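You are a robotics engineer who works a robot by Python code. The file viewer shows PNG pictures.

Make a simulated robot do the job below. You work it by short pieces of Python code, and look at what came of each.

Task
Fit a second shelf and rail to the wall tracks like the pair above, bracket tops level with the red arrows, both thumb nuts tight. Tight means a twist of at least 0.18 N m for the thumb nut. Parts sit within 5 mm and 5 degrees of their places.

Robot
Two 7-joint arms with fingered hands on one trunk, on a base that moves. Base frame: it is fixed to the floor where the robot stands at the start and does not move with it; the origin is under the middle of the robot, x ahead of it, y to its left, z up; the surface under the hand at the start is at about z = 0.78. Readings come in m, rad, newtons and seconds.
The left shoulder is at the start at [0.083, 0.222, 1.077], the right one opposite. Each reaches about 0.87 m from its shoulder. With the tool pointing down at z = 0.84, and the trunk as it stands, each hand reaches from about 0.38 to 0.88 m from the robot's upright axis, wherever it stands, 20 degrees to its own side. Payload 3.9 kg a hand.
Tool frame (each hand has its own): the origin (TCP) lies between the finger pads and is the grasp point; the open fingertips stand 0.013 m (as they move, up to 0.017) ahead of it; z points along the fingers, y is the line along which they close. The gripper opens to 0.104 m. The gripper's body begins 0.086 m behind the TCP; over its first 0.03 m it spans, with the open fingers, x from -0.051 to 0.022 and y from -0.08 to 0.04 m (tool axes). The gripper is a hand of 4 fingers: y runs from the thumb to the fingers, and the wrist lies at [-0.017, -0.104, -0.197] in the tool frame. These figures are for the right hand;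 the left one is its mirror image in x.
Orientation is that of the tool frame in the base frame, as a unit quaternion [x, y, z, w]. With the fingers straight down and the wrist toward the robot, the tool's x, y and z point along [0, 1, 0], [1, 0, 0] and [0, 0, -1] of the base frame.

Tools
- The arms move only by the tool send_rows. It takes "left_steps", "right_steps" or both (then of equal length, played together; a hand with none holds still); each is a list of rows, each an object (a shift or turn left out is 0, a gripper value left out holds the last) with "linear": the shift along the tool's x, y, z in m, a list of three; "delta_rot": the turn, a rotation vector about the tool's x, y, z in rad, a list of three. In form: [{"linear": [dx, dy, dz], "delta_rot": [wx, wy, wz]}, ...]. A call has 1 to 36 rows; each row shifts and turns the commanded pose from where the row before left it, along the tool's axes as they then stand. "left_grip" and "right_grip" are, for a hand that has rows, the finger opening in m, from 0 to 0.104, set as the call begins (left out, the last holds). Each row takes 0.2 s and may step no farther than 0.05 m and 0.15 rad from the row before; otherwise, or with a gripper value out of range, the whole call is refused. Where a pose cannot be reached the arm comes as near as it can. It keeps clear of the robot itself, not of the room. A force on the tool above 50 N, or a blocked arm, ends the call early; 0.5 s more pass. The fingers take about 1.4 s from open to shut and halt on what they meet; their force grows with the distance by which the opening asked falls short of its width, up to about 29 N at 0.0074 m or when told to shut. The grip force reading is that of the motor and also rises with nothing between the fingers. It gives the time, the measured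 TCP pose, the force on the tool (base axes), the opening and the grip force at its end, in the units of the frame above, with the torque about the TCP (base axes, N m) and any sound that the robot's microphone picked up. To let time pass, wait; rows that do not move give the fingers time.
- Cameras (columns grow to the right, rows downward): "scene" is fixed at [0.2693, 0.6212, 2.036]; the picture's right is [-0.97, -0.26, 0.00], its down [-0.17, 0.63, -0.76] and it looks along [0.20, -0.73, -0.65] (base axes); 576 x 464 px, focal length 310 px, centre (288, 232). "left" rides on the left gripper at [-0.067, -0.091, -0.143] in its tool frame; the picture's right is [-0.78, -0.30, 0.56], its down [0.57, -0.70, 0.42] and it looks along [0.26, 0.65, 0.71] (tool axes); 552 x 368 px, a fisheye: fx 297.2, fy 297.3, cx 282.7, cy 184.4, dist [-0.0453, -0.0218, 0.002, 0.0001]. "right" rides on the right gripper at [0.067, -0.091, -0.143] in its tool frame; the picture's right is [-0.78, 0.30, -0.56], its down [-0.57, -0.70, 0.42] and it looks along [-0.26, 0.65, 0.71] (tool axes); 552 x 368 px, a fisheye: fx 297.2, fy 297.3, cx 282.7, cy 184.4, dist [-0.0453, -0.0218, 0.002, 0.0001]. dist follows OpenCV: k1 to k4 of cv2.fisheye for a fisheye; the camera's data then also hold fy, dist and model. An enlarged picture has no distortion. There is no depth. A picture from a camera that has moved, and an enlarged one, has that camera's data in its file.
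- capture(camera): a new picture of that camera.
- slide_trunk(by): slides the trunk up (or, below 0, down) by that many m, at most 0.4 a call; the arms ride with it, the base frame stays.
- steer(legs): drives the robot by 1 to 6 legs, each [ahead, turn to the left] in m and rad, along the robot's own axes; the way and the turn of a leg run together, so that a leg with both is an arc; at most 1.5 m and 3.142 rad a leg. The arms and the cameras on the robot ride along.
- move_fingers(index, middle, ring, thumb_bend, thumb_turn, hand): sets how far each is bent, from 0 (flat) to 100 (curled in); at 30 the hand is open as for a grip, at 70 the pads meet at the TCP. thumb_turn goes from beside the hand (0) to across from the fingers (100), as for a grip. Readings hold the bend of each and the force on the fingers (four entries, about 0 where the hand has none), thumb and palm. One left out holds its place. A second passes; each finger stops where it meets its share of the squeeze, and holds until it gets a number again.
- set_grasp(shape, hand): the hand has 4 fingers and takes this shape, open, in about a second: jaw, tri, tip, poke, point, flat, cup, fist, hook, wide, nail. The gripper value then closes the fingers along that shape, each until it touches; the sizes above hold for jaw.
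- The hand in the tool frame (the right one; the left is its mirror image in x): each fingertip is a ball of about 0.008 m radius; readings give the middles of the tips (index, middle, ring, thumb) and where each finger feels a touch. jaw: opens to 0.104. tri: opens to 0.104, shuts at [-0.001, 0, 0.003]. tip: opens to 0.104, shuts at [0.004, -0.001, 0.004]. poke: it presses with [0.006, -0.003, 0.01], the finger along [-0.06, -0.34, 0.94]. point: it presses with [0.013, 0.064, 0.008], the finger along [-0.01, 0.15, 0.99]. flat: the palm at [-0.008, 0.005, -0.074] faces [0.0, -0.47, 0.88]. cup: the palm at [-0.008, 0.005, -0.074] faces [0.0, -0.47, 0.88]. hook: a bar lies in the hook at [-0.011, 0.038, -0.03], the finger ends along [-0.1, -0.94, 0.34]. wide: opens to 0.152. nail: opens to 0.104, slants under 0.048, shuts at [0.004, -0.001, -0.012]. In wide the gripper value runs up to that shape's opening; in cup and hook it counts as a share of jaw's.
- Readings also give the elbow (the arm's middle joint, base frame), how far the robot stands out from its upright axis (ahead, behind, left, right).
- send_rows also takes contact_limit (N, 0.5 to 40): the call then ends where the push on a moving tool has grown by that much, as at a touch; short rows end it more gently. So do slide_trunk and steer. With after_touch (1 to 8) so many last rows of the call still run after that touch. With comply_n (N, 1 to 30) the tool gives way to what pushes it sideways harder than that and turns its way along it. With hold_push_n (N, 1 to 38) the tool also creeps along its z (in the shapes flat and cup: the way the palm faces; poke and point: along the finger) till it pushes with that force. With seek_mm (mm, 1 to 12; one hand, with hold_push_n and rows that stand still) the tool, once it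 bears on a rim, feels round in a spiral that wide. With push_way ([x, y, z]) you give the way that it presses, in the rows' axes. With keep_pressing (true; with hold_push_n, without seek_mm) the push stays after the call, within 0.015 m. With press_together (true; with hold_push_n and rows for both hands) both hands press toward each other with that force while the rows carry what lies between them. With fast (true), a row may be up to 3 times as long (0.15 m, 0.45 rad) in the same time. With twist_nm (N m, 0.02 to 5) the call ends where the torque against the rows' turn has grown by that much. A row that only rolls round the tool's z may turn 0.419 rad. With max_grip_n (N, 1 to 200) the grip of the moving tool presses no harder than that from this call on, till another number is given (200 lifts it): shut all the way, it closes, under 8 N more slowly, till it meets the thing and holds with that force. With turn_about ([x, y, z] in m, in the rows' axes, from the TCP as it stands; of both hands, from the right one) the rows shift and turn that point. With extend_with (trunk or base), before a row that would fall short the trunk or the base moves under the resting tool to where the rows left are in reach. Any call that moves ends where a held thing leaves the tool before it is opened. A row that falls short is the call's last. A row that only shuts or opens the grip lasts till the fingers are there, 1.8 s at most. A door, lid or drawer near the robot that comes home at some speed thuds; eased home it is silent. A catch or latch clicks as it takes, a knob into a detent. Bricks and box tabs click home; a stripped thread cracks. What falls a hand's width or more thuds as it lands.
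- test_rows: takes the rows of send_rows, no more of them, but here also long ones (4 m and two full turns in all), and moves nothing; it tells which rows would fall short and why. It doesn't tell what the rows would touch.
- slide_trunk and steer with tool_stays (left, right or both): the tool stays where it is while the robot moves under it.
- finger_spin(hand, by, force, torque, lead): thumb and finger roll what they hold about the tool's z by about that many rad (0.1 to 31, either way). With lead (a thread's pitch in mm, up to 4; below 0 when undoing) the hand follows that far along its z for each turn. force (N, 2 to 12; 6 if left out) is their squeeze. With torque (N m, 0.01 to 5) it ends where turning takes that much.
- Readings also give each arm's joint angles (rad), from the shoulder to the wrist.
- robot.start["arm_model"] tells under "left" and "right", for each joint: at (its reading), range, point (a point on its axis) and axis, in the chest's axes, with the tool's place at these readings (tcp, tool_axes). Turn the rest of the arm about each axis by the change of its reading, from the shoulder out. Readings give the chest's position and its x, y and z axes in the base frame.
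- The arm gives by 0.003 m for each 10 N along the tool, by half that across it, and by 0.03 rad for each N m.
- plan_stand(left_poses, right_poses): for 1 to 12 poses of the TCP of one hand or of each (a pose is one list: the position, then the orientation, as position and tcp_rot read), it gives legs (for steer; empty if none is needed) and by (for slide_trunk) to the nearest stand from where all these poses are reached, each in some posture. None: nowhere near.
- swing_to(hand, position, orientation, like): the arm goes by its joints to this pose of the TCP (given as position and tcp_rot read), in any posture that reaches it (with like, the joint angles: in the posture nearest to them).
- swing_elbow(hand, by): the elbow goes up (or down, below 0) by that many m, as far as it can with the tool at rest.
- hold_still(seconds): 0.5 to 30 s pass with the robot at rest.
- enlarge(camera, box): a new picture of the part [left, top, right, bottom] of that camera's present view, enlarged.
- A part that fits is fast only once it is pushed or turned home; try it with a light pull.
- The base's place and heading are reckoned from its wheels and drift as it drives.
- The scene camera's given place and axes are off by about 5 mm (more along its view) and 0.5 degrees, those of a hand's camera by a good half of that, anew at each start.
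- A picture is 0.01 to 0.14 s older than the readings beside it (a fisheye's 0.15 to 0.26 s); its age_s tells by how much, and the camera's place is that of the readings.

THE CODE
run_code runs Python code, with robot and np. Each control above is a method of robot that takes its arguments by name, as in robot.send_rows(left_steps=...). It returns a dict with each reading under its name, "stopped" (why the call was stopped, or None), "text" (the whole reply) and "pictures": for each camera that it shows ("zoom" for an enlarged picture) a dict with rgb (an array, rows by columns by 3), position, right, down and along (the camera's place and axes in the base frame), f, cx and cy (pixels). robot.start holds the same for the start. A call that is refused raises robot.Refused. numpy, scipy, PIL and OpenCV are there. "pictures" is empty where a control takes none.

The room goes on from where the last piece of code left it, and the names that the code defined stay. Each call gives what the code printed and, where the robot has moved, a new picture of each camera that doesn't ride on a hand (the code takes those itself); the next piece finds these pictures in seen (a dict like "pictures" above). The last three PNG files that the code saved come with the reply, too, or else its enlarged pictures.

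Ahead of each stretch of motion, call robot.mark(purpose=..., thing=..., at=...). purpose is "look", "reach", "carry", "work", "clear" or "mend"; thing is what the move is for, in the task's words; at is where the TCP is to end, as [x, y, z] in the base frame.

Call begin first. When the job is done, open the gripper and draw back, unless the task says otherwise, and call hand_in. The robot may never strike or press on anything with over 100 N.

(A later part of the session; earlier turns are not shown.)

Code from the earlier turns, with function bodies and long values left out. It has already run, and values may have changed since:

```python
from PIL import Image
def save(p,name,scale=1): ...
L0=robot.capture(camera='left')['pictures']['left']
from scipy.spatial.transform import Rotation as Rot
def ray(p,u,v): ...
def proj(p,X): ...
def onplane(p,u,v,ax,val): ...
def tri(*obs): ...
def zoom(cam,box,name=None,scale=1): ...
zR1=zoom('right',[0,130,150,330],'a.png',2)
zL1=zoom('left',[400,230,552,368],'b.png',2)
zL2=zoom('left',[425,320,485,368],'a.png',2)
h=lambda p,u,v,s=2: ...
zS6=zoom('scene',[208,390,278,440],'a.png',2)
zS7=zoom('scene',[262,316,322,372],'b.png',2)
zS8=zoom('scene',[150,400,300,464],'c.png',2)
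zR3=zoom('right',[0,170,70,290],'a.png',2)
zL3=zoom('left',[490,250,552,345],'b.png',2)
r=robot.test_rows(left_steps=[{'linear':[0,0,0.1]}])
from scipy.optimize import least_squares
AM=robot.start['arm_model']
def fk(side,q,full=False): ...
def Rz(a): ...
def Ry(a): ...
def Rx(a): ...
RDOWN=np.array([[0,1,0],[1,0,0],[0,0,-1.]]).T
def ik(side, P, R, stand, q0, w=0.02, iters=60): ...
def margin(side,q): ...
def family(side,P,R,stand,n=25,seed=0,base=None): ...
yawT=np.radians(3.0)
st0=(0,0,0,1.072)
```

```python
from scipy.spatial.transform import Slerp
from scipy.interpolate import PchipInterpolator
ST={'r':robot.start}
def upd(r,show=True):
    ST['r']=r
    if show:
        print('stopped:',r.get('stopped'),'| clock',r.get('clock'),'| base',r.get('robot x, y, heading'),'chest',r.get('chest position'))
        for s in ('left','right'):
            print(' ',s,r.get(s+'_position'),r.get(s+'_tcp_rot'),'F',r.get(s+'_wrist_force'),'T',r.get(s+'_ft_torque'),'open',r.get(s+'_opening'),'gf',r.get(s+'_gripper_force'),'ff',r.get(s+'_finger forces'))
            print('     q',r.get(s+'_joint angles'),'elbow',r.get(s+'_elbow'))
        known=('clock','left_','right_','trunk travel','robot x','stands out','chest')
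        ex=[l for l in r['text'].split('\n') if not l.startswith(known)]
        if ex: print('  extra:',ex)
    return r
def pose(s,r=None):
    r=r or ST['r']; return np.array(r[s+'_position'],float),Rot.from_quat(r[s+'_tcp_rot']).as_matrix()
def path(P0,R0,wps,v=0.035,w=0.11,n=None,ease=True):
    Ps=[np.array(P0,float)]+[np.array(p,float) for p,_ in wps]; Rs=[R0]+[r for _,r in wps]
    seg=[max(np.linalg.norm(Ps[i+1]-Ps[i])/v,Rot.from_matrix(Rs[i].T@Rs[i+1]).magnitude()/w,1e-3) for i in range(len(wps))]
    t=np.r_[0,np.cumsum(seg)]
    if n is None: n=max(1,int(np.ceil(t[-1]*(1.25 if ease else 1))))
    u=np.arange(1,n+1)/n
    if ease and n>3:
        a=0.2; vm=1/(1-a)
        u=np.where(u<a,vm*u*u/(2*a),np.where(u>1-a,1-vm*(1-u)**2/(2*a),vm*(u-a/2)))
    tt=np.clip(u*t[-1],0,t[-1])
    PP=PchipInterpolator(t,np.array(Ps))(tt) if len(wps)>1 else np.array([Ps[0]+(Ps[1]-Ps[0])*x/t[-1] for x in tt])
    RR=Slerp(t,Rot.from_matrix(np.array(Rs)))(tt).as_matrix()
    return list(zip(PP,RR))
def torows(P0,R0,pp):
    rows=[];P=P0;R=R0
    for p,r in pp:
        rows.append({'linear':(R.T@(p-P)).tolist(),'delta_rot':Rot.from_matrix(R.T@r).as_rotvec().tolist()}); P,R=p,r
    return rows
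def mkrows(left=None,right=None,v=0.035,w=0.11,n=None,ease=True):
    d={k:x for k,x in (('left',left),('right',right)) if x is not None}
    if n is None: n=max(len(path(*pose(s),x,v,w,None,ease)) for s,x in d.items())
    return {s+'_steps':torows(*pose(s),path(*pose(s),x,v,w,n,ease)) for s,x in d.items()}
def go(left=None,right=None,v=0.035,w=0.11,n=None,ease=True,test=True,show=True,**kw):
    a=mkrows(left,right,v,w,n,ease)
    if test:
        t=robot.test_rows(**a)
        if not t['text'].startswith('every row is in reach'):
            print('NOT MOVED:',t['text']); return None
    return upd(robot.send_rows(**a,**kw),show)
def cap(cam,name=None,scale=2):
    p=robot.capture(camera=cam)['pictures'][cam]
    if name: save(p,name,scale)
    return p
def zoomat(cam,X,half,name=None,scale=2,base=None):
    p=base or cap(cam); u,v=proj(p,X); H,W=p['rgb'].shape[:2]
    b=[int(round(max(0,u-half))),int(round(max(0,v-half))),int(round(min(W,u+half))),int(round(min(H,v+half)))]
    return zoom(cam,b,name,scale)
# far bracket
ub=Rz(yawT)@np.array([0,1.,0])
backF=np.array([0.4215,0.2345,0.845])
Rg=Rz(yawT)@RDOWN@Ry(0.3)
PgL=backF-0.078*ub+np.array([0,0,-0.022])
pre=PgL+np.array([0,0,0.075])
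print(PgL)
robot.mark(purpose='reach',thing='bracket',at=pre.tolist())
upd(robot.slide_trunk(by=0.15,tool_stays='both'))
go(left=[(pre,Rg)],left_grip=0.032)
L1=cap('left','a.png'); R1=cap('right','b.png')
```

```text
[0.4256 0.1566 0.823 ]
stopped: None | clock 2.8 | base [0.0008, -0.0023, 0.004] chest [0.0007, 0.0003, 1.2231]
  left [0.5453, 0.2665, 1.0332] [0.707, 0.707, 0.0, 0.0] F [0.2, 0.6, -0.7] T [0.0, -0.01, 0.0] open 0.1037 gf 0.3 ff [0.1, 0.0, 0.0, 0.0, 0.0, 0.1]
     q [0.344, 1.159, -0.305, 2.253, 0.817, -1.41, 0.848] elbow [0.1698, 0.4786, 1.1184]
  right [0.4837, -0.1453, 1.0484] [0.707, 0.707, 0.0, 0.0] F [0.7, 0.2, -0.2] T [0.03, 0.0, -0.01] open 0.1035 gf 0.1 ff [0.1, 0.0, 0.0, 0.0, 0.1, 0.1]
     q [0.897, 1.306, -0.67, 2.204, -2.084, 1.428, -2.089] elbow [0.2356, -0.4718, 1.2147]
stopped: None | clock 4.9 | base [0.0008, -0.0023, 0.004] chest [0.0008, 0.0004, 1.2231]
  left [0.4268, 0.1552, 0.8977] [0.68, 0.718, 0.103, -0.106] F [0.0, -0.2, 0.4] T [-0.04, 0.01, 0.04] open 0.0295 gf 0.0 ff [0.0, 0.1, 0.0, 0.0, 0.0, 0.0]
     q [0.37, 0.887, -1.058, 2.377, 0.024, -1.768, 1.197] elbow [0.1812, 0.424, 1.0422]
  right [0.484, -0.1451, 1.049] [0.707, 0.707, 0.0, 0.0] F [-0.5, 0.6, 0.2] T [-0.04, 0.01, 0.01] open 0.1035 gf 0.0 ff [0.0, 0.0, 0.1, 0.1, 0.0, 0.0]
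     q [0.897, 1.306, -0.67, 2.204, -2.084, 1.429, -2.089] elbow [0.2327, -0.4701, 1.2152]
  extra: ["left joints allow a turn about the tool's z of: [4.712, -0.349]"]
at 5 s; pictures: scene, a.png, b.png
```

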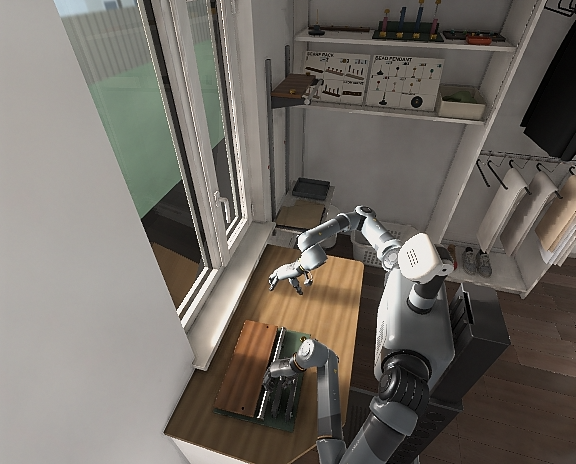

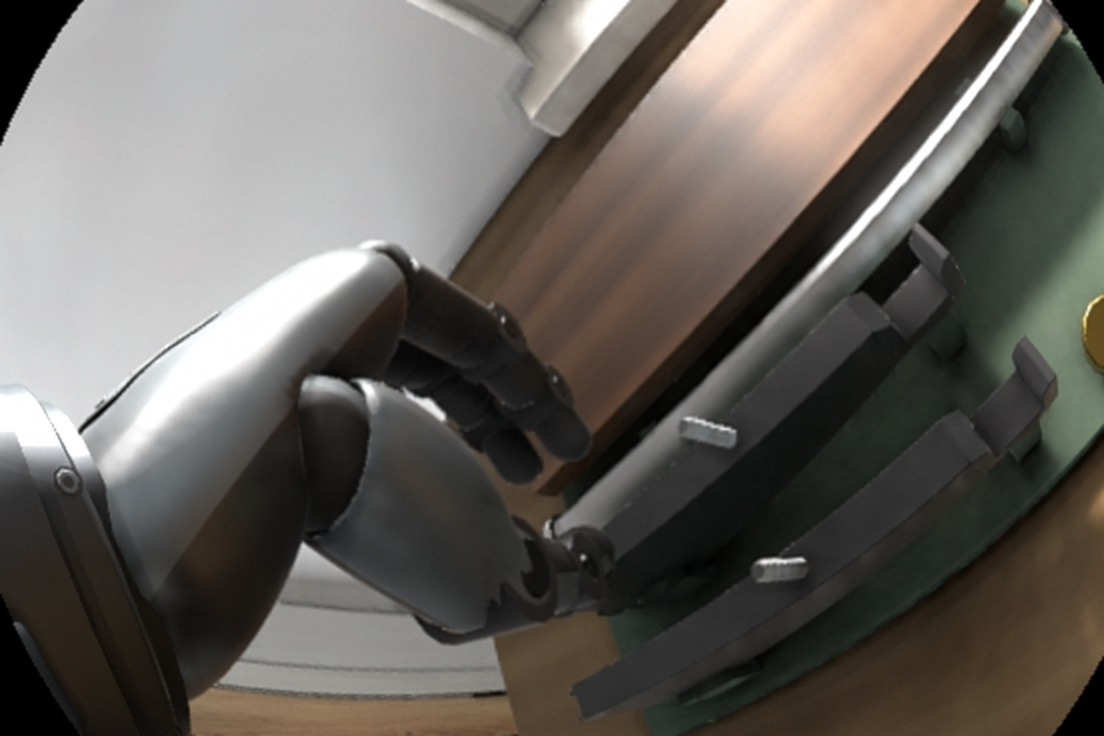

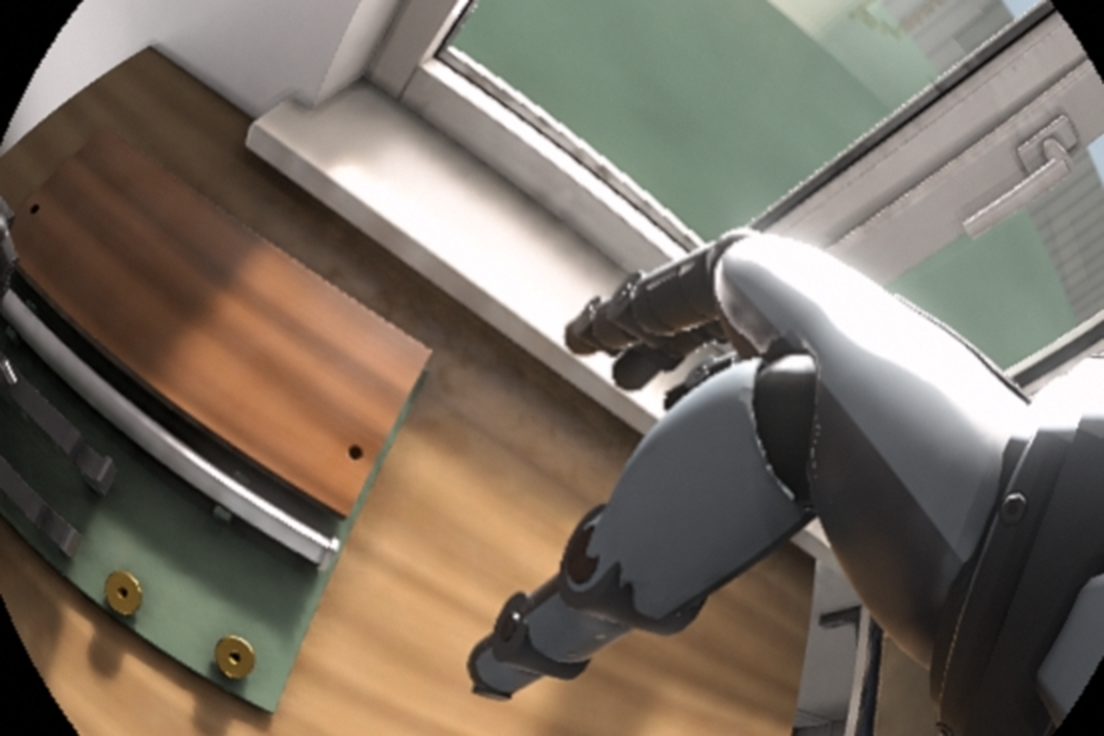

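```python
from PIL import ImageDraw
def camtool(side,p,r=None):
    P,R=pose(side,r); q=dict(p); q['position']=R.T@(p['position']-P)
    for k in ('right','down','along'): q[k]=R.T@p[k]
    return q
cL=camtool('left',L1); print(cL['position'],cL['along'])
im=Image.fromarray(L1['rgb']).resize((1104,736),Image.LANCZOS); d=ImageDraw.Draw(im)
for tilt,col in ((0.3,'red'),(0,'yellow'),(-0.15,'cyan')):
    for off in (0.078,0.1):
        Rt=RDOWN@Ry(tilt)
        for dz in (0,-0.035):
            X=Rt.T@np.array([-0.006,off+0.008,0.018+dz]); u,v=proj(cL,X)*2
            d.ellipse([u-4,v-4,u+4,v+4],outline=col,fill=col if off>0.09 else None)
im.save('a.png')
zL4=zoom('left',[320,90,552,320],'b.png',2)
zR4=zoom('right',[0,70,60,200],'c.png',2)
print(ST['r']['left_fingertips'],ST['r']['left_bend'])
```

```text
[-0.0665 -0.0913 -0.1439] [0.2639 0.6482 0.7144]
[[-0.0087, 0.0213, 0.0034], [0.0116, 0.0229, 0.0032], [0.0314, 0.0235, 0.0006], [-0.0002, -0.021, 0.0019]] [60.0, 59.0, 57.0, 59.0, 100.0]
at 5 s; pictures: a.png, b.png, c.png
```

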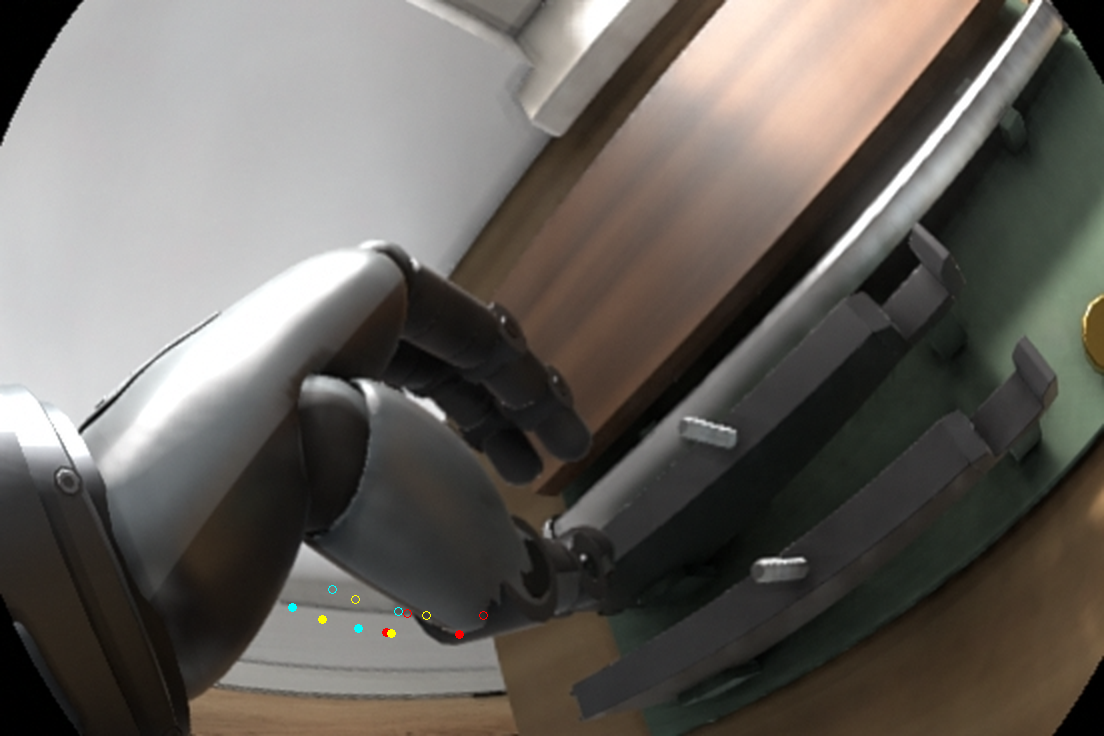

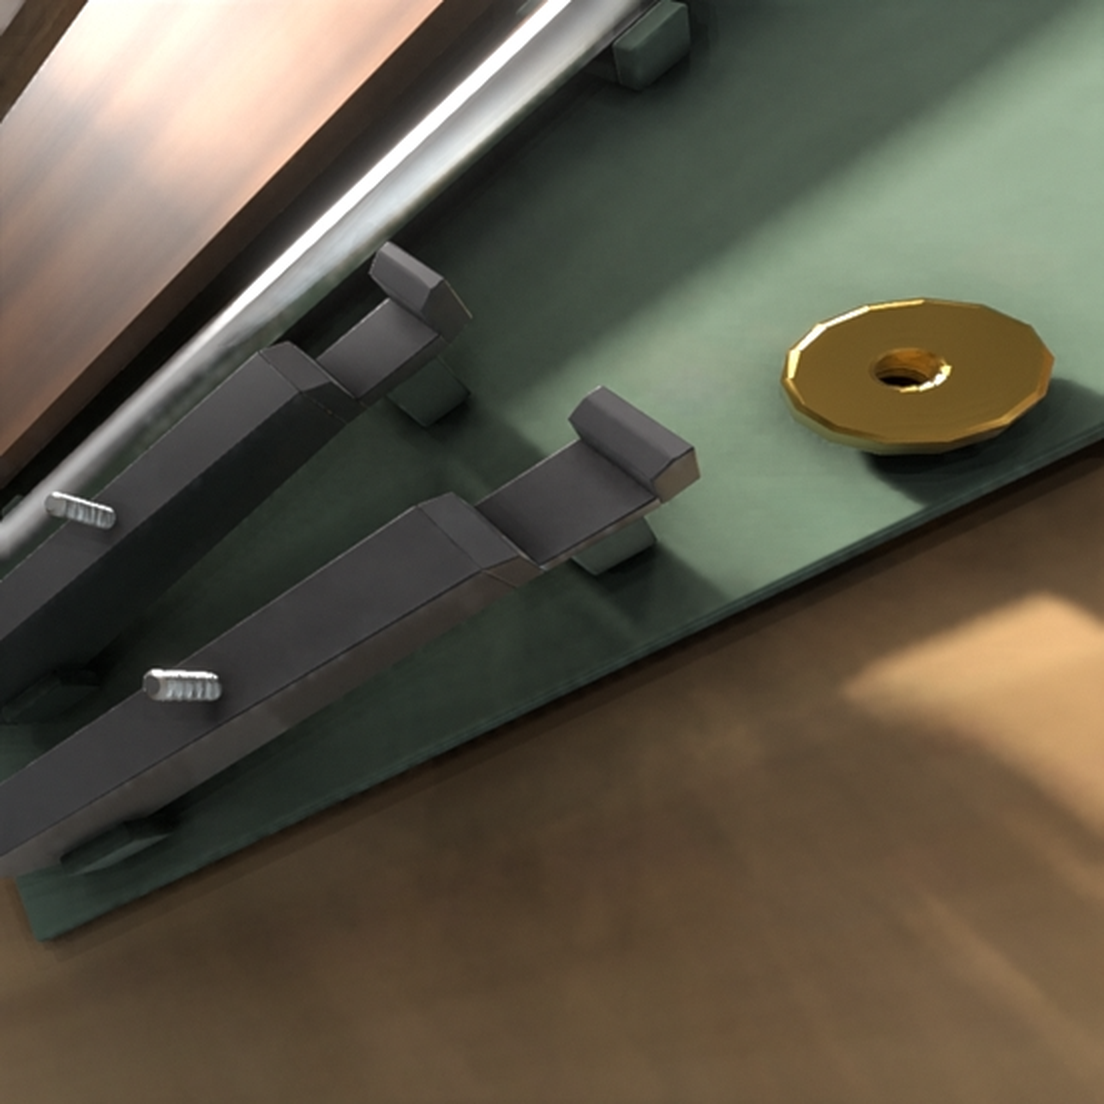

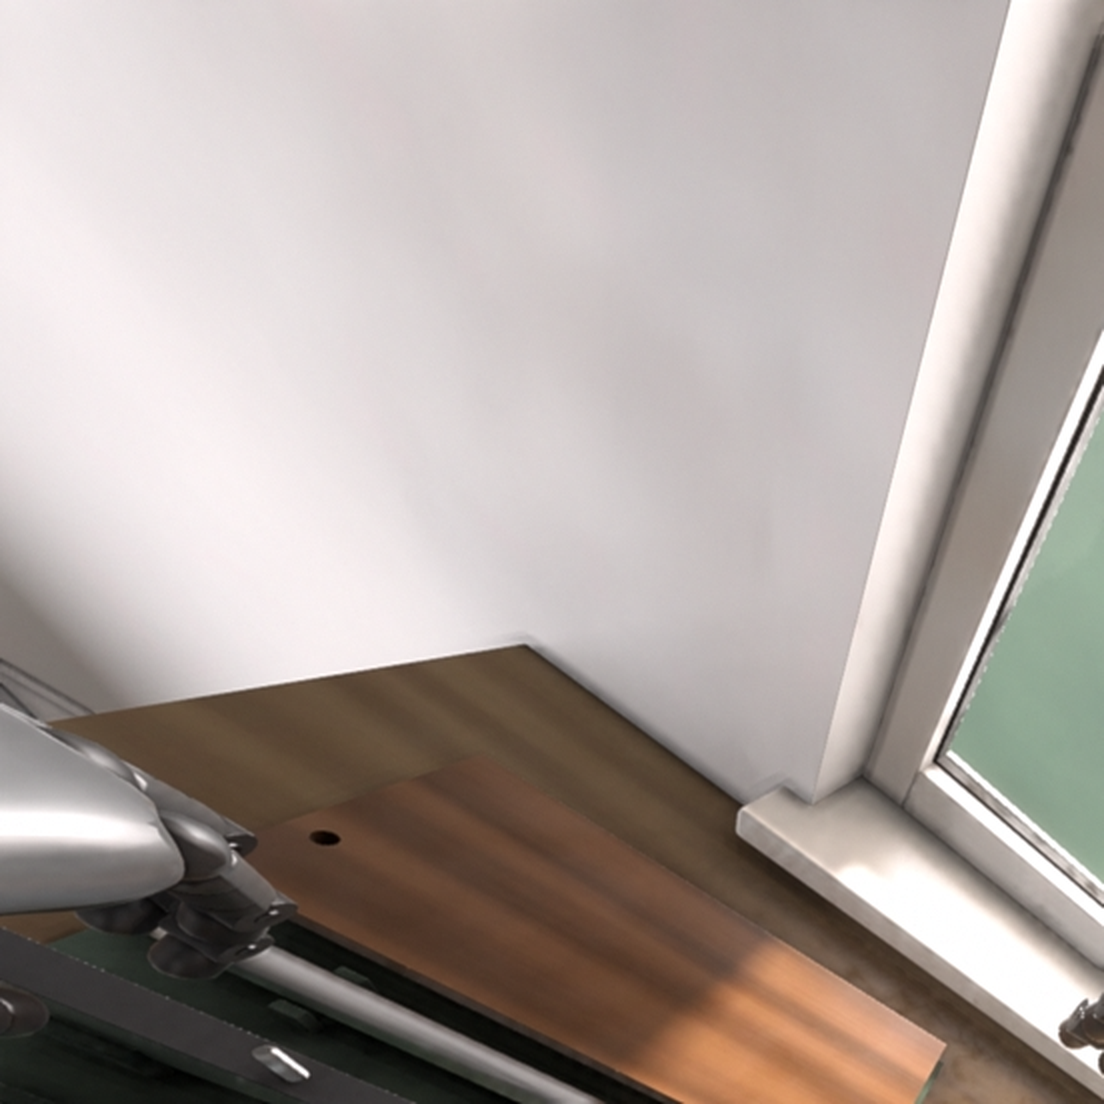

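```python
T={}
T['far stud top']=tri(h(zL3,632,180),h(zL4,54,505),h(zR3,310,181))
T['near stud top']=tri(h(zL3,891,401),h(zL4,153,685))
T['far seam far']=tri(h(zL3,766,60),h(zL4,260,352),h(zR3,782,357))
T['far seam near']=tri(h(zL3,836,107),h(zL4,300,391),h(zR3,709,421))
T['near seam far']=tri(h(zL3,1025,246),h(zL4,415,507),h(zR3,505,583))
T['near back far']=tri(h(zL3,392,484),h(L1,573,686))
T['near back near']=tri(h(zL3,440,552),h(L1,581,719))
T['nut1']=tri(h(zL4,910,368),h(zR3,924,815),h(zS7,733,685))
for k,v in T.items(): print(k,v)
print(tri(h(zL3,632,180),h(zL4,54,505)),tri(h(zL3,766,60),h(zL4,260,352)),tri(h(zL3,836,107),h(zL4,300,391)),tri(h(zL3,1025,246),h(zL4,415,507)))
zL5=zoom('left',[255,200,345,280],'a.png',2)
zS9=zoom('scene',[240,350,320,440],'b.png',2)
```

```text
far stud top (array([0.428 , 0.1211, 0.8748]), [0.0032, 0.0018, 0.0035])
near stud top (array([0.3766, 0.1195, 0.878 ]), [0.001, 0.001])
far seam far (array([0.4398, 0.0623, 0.849 ]), [0.0028, 0.0015, 0.0023])
far seam near (array([0.4247, 0.0613, 0.8482]), [0.0027, 0.0017, 0.0024])
near seam far (array([0.3891, 0.0606, 0.8454]), [0.0034, 0.0014, 0.0026])
near back far (array([0.3784, 0.2306, 0.8537]), [0.001, 0.001])
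near back near (array([0.3637, 0.2296, 0.8553]), [0.0004, 0.0004])
nut1 (array([ 0.381 , -0.0133,  0.792 ]), [0.0018, 0.0009, 0.0012])
(array([0.4263, 0.1221, 0.878 ]), [0.0014, 0.0014]) (array([0.4382, 0.0636, 0.8525]), [0.0013, 0.0013]) (array([0.4232, 0.0628, 0.8523]), [0.0013, 0.0013]) (array([0.3879, 0.0619, 0.8495]), [0.0018, 0.0018])
at 5 s; pictures: a.png, b.png
```

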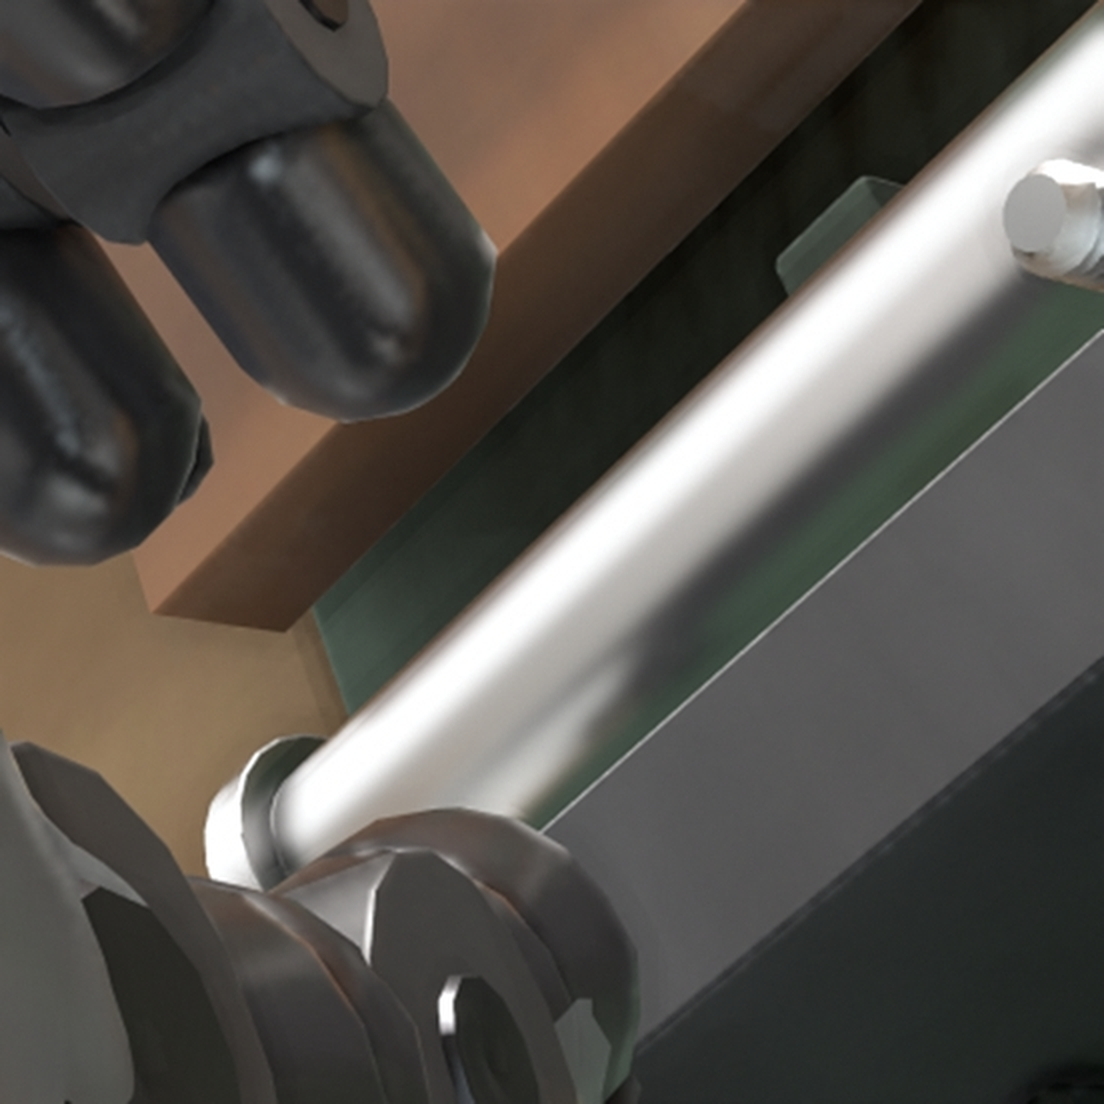

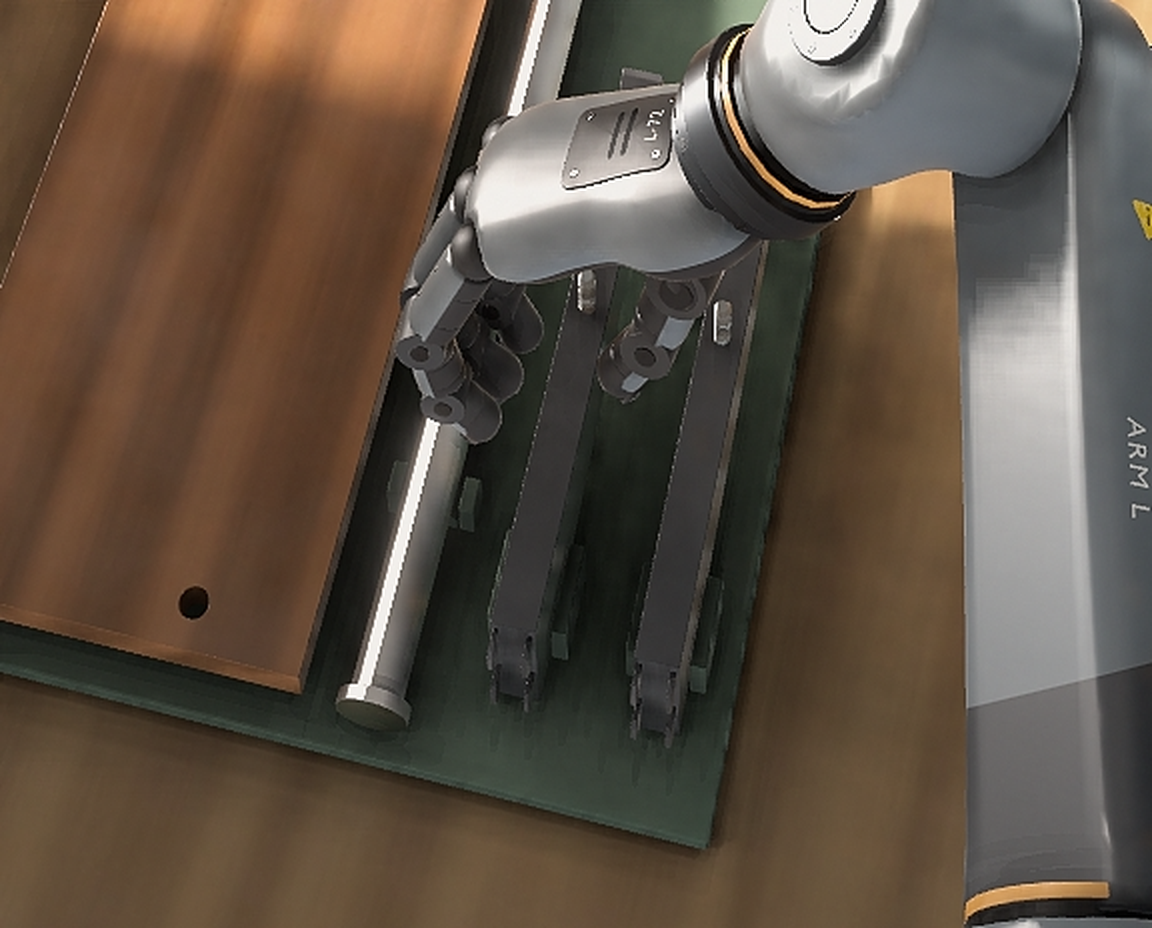

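```python
OBS=[]   # (cam, pic, u, v, name or known xyz, sigma px)
def ob(cam,p,u,v,name,s=2,sig=1.0): OBS.append((cam,p,(u+0.5)/s-0.5,(v+0.5)/s-0.5,name,sig))
CAL={c:np.zeros(6) for c in ('left','right','scene')}
def fix(cam,p,c=None):
    c=CAL[cam] if c is None else c
    B=np.array([p['right'],p['down'],p['along']]).T
    B=Rot.from_matrix(B).as_matrix(); B2=B@Rot.from_rotvec(c[3:]).as_matrix()
    q=dict(p); q['position']=np.array(p['position'])+B@c[:3]; q['right'],q['down'],q['along']=B2.T
    return q
def bundle(show=True):
    names=sorted({o[4] for o in OBS if isinstance(o[4],str)})
    names=[n for n in names if sum(1 for o in OBS if isinstance(o[4],str) and o[4]==n)>1]
    X0=[tri(*[(fix(o[0],o[1]),o[2],o[3]) for o in OBS if isinstance(o[4],str) and o[4]==n])[0] for n in names]
    cams=['left','right','scene']; pri=np.array([[.003]*3+[.005]*3,[.003]*3+[.005]*3,[.005,.005,.01]+[.009]*3])
    use=[o for o in OBS if not isinstance(o[4],str) or o[4] in names]
    def res(x):
        C=x[:18].reshape(3,6); X=x[18:].reshape(-1,3); r=[(C/pri).ravel()]
        for cam,p,u,v,n,sig in use:
            q=fix(cam,p,C[cams.index(cam)]); Y=X[names.index(n)] if isinstance(n,str) else n
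            o,d=ray(q,u,v); e=Y-o; dist=np.linalg.norm(e); e=e-(e@d)*d
            s=np.hypot(0.0003,dist*np.hypot(sig/p['f'],0.0006))
            r.append(e/s)
        return np.concatenate(r)
    s=least_squares(res,np.r_[np.concatenate([CAL[c] for c in cams]),np.ravel(X0)],loss='soft_l1',x_scale=0.001)
    for i,c in enumerate(cams): CAL[c]=s.x[6*i:6*i+6]
    PT=dict(zip(names,s.x[18:].reshape(-1,3)))
    if show:
        cov=np.linalg.inv(s.jac.T@s.jac); sd=np.sqrt(np.diag(cov))
        for i,c in enumerate(cams): print(c,CAL[c],'sd',sd[6*i:6*i+6])
        rr=np.linalg.norm(s.fun[18:].reshape(-1,3),axis=1)
        print('big:',[(o[0],o[4] if isinstance(o[4],str) else 'tip',round(float(x),1)) for o,x in zip(use,rr) if x>2],'rms',np.sqrt((rr**2).mean()))
    return PT
def tipw(side,i,r=None):
    r=r or ST['r']; P,R=pose(side,r); return P+R@np.array(r[side+'_fingertips'][i])
for i in range(4): print(i,proj(zL5,tipw('left',i))*2, 0.008/np.linalg.norm(tipw('left',i)-zL5['position'])*zL5['f']*2)
zL6=zoom('left',[330,190,420,300],'a.png',2)
zL7=zoom('left',[410,105,500,195],'b.png',2)
zL8=zoom('left',[462,140,552,240],'c.png',2)
```

```text
0 [400.8121 169.409 ] 142.2399057899364
1 [116.2684 340.2201] 136.79357861113297
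2 [-167.9988  498.1198] 132.22825781814052
3 [517.0896 916.0451] 157.93405531337802
at 5 s; pictures: a.png, b.png, c.png
```

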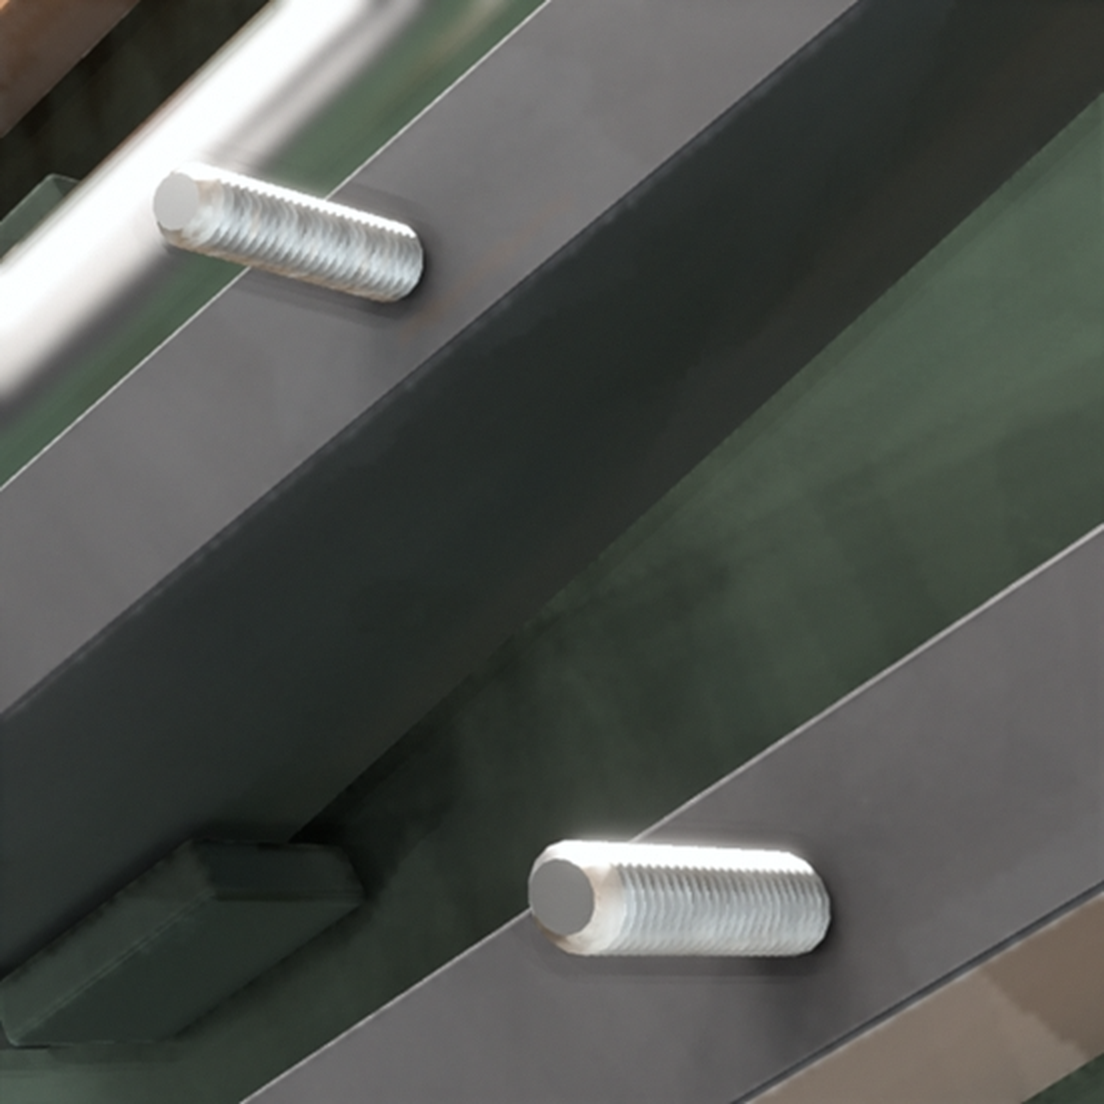

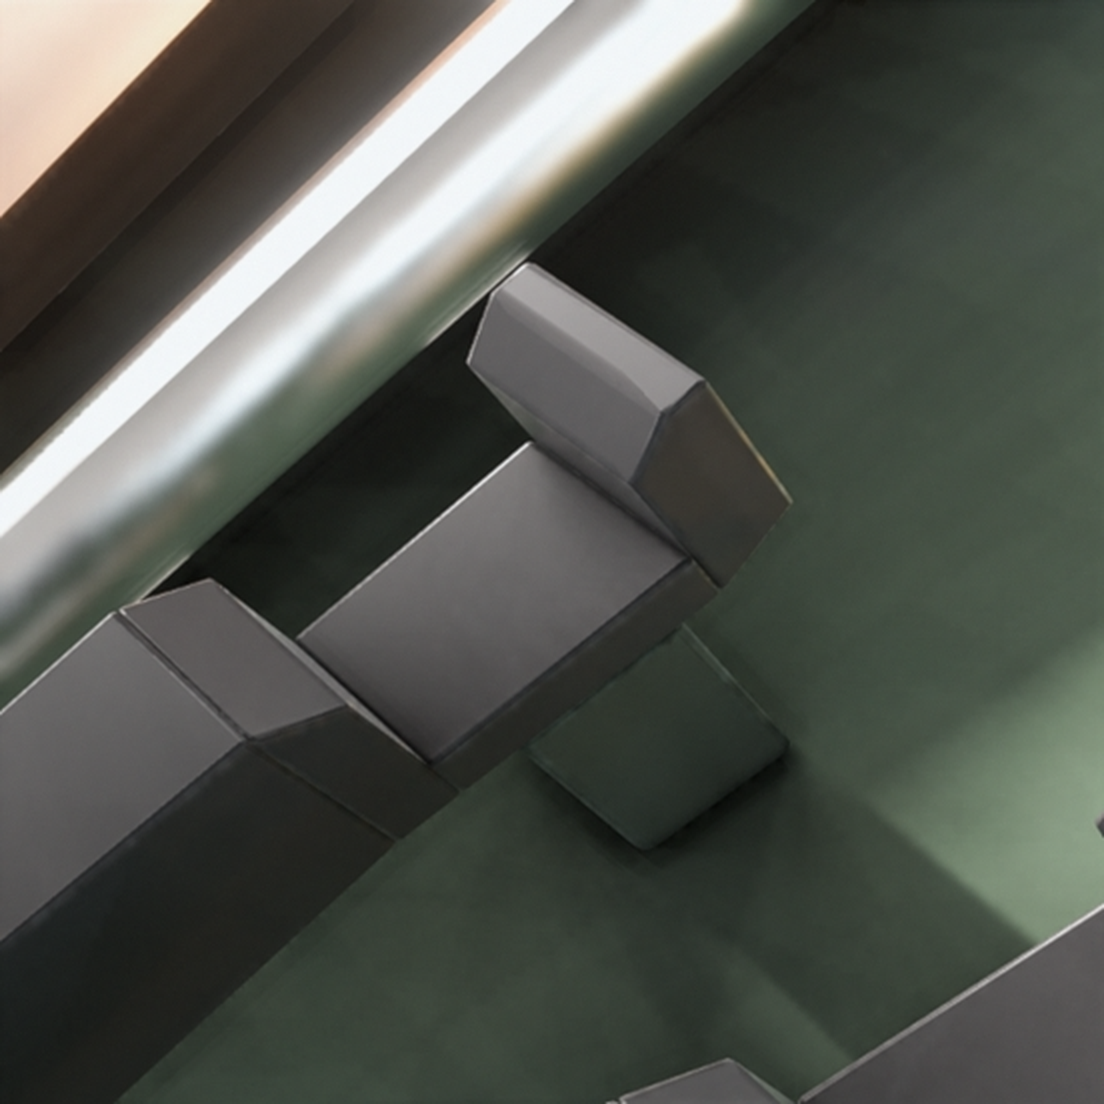

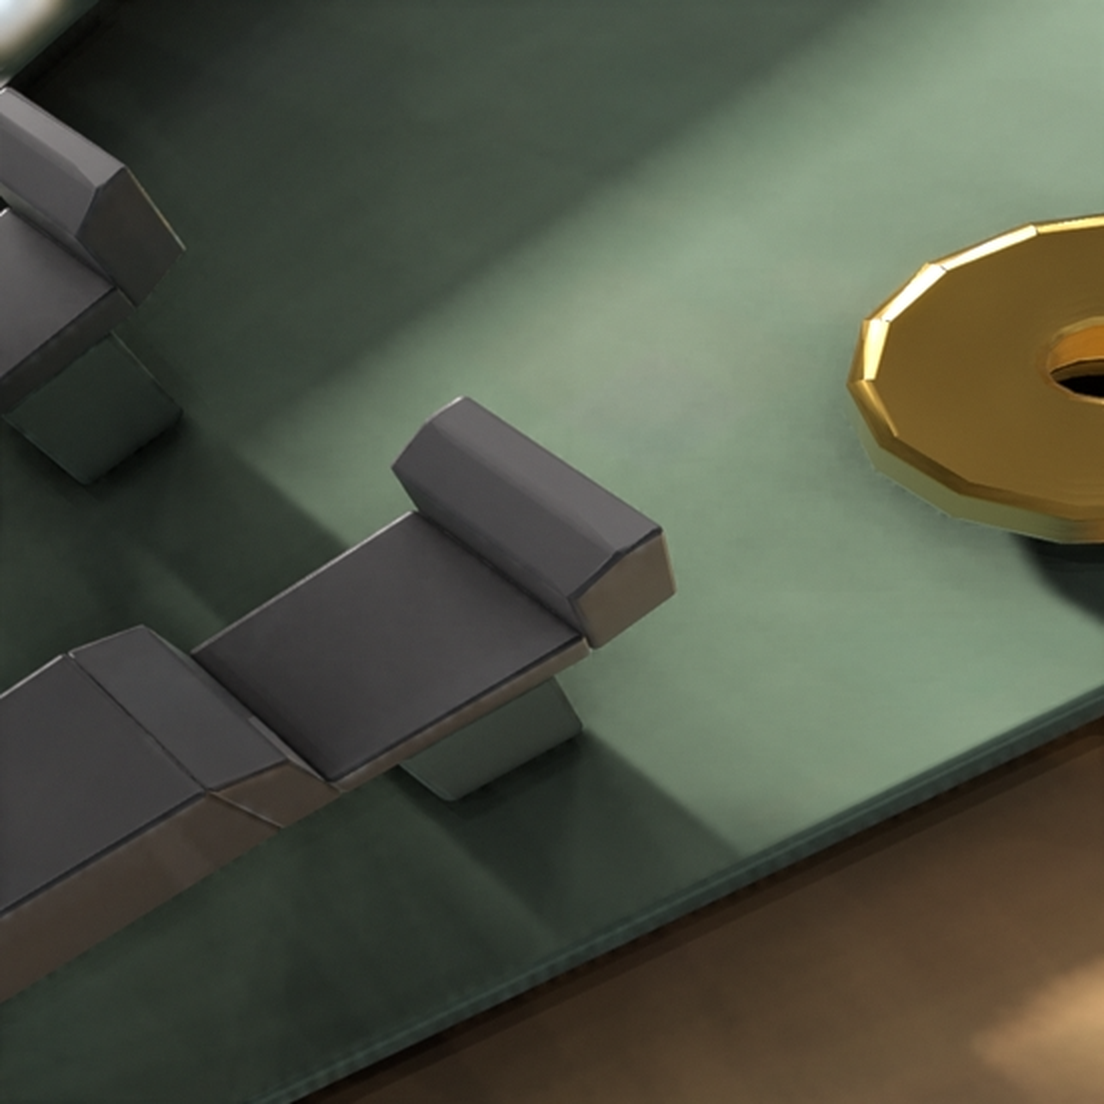

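```python
OBS.clear()
for n,l in {
 'Fstud':[('left',zL3,633,180),('left',zL1,659,235),('left',zL6,177,202),('right',zR3,310,181),('scene',zS9,586,277)],
 'Nstud':[('left',zL3,891,401),('left',zL6,566,897),('right',zR1,66,238),('scene',zS9,723,307)],
 'FseamF':[('left',zL3,766,60),('left',zL7,118,612),('right',zR3,782,357)],
 'FseamN':[('left',zL3,836,107),('left',zL7,246,739),('right',zR3,709,421)],
 'NseamF':[('left',zL8,69,654),('right',zR3,505,583),('scene',zS7,632,851)],
 'NseamN':[('left',zL8,208,791),('right',zR3,406,669),('scene',zS7,698,862)],
 'FtipF':[('left',zL3,893,3),('left',zL7,529,263),('right',zR3,967,432)],
 'FtipN':[('left',zL7,704,381),('right',zR3,901,499)],
 'NtipF':[('left',zL8,465,397),('right',zR3,738,661),('scene',zS7,660,716)],
 'NtipN':[('left',zL8,662,529),('right',zR3,657,752),('scene',zS7,721,727)],
 'NbackF':[('left',zL3,392,484),('left',L1,573,686),('scene',zS9,641,660)],
 'NbackN':[('left',zL3,440,552),('left',L1,581,719),('scene',zS9,678,668)],
 'FbackF':[('left',zL2,308,562),('scene',zS9,496,624)],
 'FbackN':[('left',zL2,433,744),('scene',zS9,535,632)],
 'nut1':[('left',zL4,910,368),('right',zR3,924,815),('scene',zS7,733,685)],
 'nut2':[('right',zR1,636,426),('scene',zS7,770,382)],
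 'holeL':[('left',zL1,153,116),('right',zR4,324,838),('scene',zS6,575,357)],
 'holeR':[('right',zR1,792,212),('scene',zS7,174,185)],
 'shNL':[('left',zL5,154,613),('left',L0,815,638),('scene',zS6,743,473)],
 'shFR':[('left',L0,1043,154),('right',zR4,946,1047),('right',zR1,857,133)],
 'shFL':[('left',L0,704,460),('scene',zS6,94,316)],
 'shNR':[('right',zR1,781,267),('scene',zS7,344,169)],
 'trayNL':[('left',zL1,425,599),('scene',zS9,708,842)],
 'trayNR':[('right',zR1,669,487),('scene',zS7,881,305)],
 'tabC':[('left',L0,548,408),('right',zR4,527,644),('scene',zS8,103,684)],
}.items():
    for c,p,u,v in l: ob(c,p,u,v,n,sig=1.0)
PT=bundle()
for k,v in PT.items(): print(k,v)
for i in range(2): print(i,proj(fix('left',zL5),tipw('left',i))*2)
```

```text
left [ 0.0035 -0.0013  0.002   0.001  -0.     -0.0086] sd [0.0027 0.0024 0.0023 0.0043 0.0037 0.0032]
right [-0.0002 -0.0001 -0.0013 -0.002  -0.0008  0.0002] sd [0.0025 0.0025 0.0025 0.0042 0.0045 0.0039]
scene [ 0.0004  0.0014  0.0067  0.0032 -0.0043 -0.0117] sd [0.0044 0.0048 0.0062 0.0041 0.0034 0.0049]
big: [('left', 'shFL', 2.8)] rms 0.5931824440506951
FbackF [0.4295 0.2283 0.8511]
FbackN [0.4147 0.2273 0.8532]
FseamF [0.4399 0.0601 0.8517]
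FseamN [0.4249 0.0593 0.8511]
Fstud [0.4287 0.1182 0.8767]
FtipF [0.442  0.0253 0.8501]
FtipN [0.4261 0.0243 0.8507]
NbackF [0.3795 0.2254 0.851 ]
NbackN [0.3652 0.2246 0.8525]
NseamF [0.3895 0.0571 0.8516]
NseamN [0.3741 0.0561 0.8517]
Nstud [0.3785 0.1152 0.8764]
NtipF [0.3919 0.0222 0.8489]
NtipN [0.3765 0.0208 0.8474]
holeL [0.537  0.2396 0.8187]
holeR [ 0.5566 -0.1011  0.818 ]
nut1 [ 0.3806 -0.0138  0.8039]
nut2 [ 0.391  -0.0964  0.804 ]
shFL [0.6404 0.2614 0.8202]
shFR [ 0.6639 -0.111   0.8177]
shNL [0.4932 0.2508 0.8182]
shNR [ 0.5142 -0.1183  0.8174]
tabC [0.7874 0.3753 0.7793]
trayNL [0.3465 0.2514 0.7846]
trayNR [ 0.3692 -0.1362  0.7873]
0 [336.0732 199.8118]
1 [ 49.1277 369.0638]
at 5 s; pictures: none, as the robot has not moved
```

```python
yawT=np.radians(3.4); ub=Rz(yawT)@np.array([0,1.,0])
backF=(PT['FbackF']+PT['FbackN'])/2; backF[2]=0.8513
backN=(PT['NbackF']+PT['NbackN'])/2; backN[2]=0.8513
Rg=Rz(yawT)@RDOWN
PgL=backF-0.088*ub+np.array([0,0,-0.018])
robot.mark(purpose='reach',thing='bracket',at=PgL.tolist())
go(left=[(PgL+[0,0,0.04],Rg)],v=0.02,w=0.09)
r=go(left=[(PgL,Rg)],v=0.012,contact_limit=5)
L2=cap('left','a.png'); zS=zoom('scene',[240,350,320,440],'b.png',2)
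```

```text
stopped: None | clock 6.3 | base [0.0008, -0.0023, 0.004] chest [0.0002, 0.0003, 1.2217]
  left [0.4256, 0.1402, 0.8746] [0.686, 0.728, 0.001, -0.001] F [1.9, 0.1, 0.7] T [0.0, -0.01, -0.01] open 0.031 gf 0.0 ff [0.0, 0.0, 0.0, 0.0, 0.0, 0.0]
     q [0.197, 0.976, -0.939, 2.4, 0.063, -1.424, 1.312] elbow [0.1372, 0.4476, 1.0498]
  right [0.4842, -0.1454, 1.0489] [0.707, 0.707, 0.0, 0.0] F [-0.3, -0.3, -0.2] T [0.0, 0.0, 0.03] open 0.1035 gf 0.1 ff [0.1, 0.0, 0.1, 0.1, 0.0, 0.0]
     q [0.899, 1.306, -0.668, 2.204, -2.082, 1.429, -2.089] elbow [0.2324, -0.4715, 1.2152]
  extra: ["left joints allow a turn about the tool's z of: [4.712, -0.698]"]
stopped: None | clock 8.4 | base [0.0008, -0.0023, 0.004] chest [0.0005, -0.0009, 1.2225]
  left [0.4272, 0.1413, 0.832] [0.686, 0.728, 0.001, -0.002] F [2.4, 0.5, 1.6] T [0.02, 0.12, 0.0] open 0.0309 gf 0.1 ff [0.0, 0.1, 0.0, 0.0, 2.9, 0.1]
     q [0.173, 0.949, -1.0, 2.288, -0.016, -1.323, 1.344] elbow [0.1344, 0.4433, 1.0428]
  right [0.4842, -0.1453, 1.0488] [0.707, 0.707, 0.0, 0.0] F [0.6, 0.0, -0.4] T [-0.02, 0.0, 0.03] open 0.1035 gf 0.1 ff [0.0, 0.0, 0.0, 0.0, 0.0, 0.0]
     q [0.897, 1.306, -0.672, 2.204, -2.084, 1.428, -2.089] elbow [0.2364, -0.4701, 1.2156]
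  extra: ["left joints allow a turn about the tool's z of: [4.712, -0.873]"]
at 8 s; pictures: scene, a.png, b.png
```

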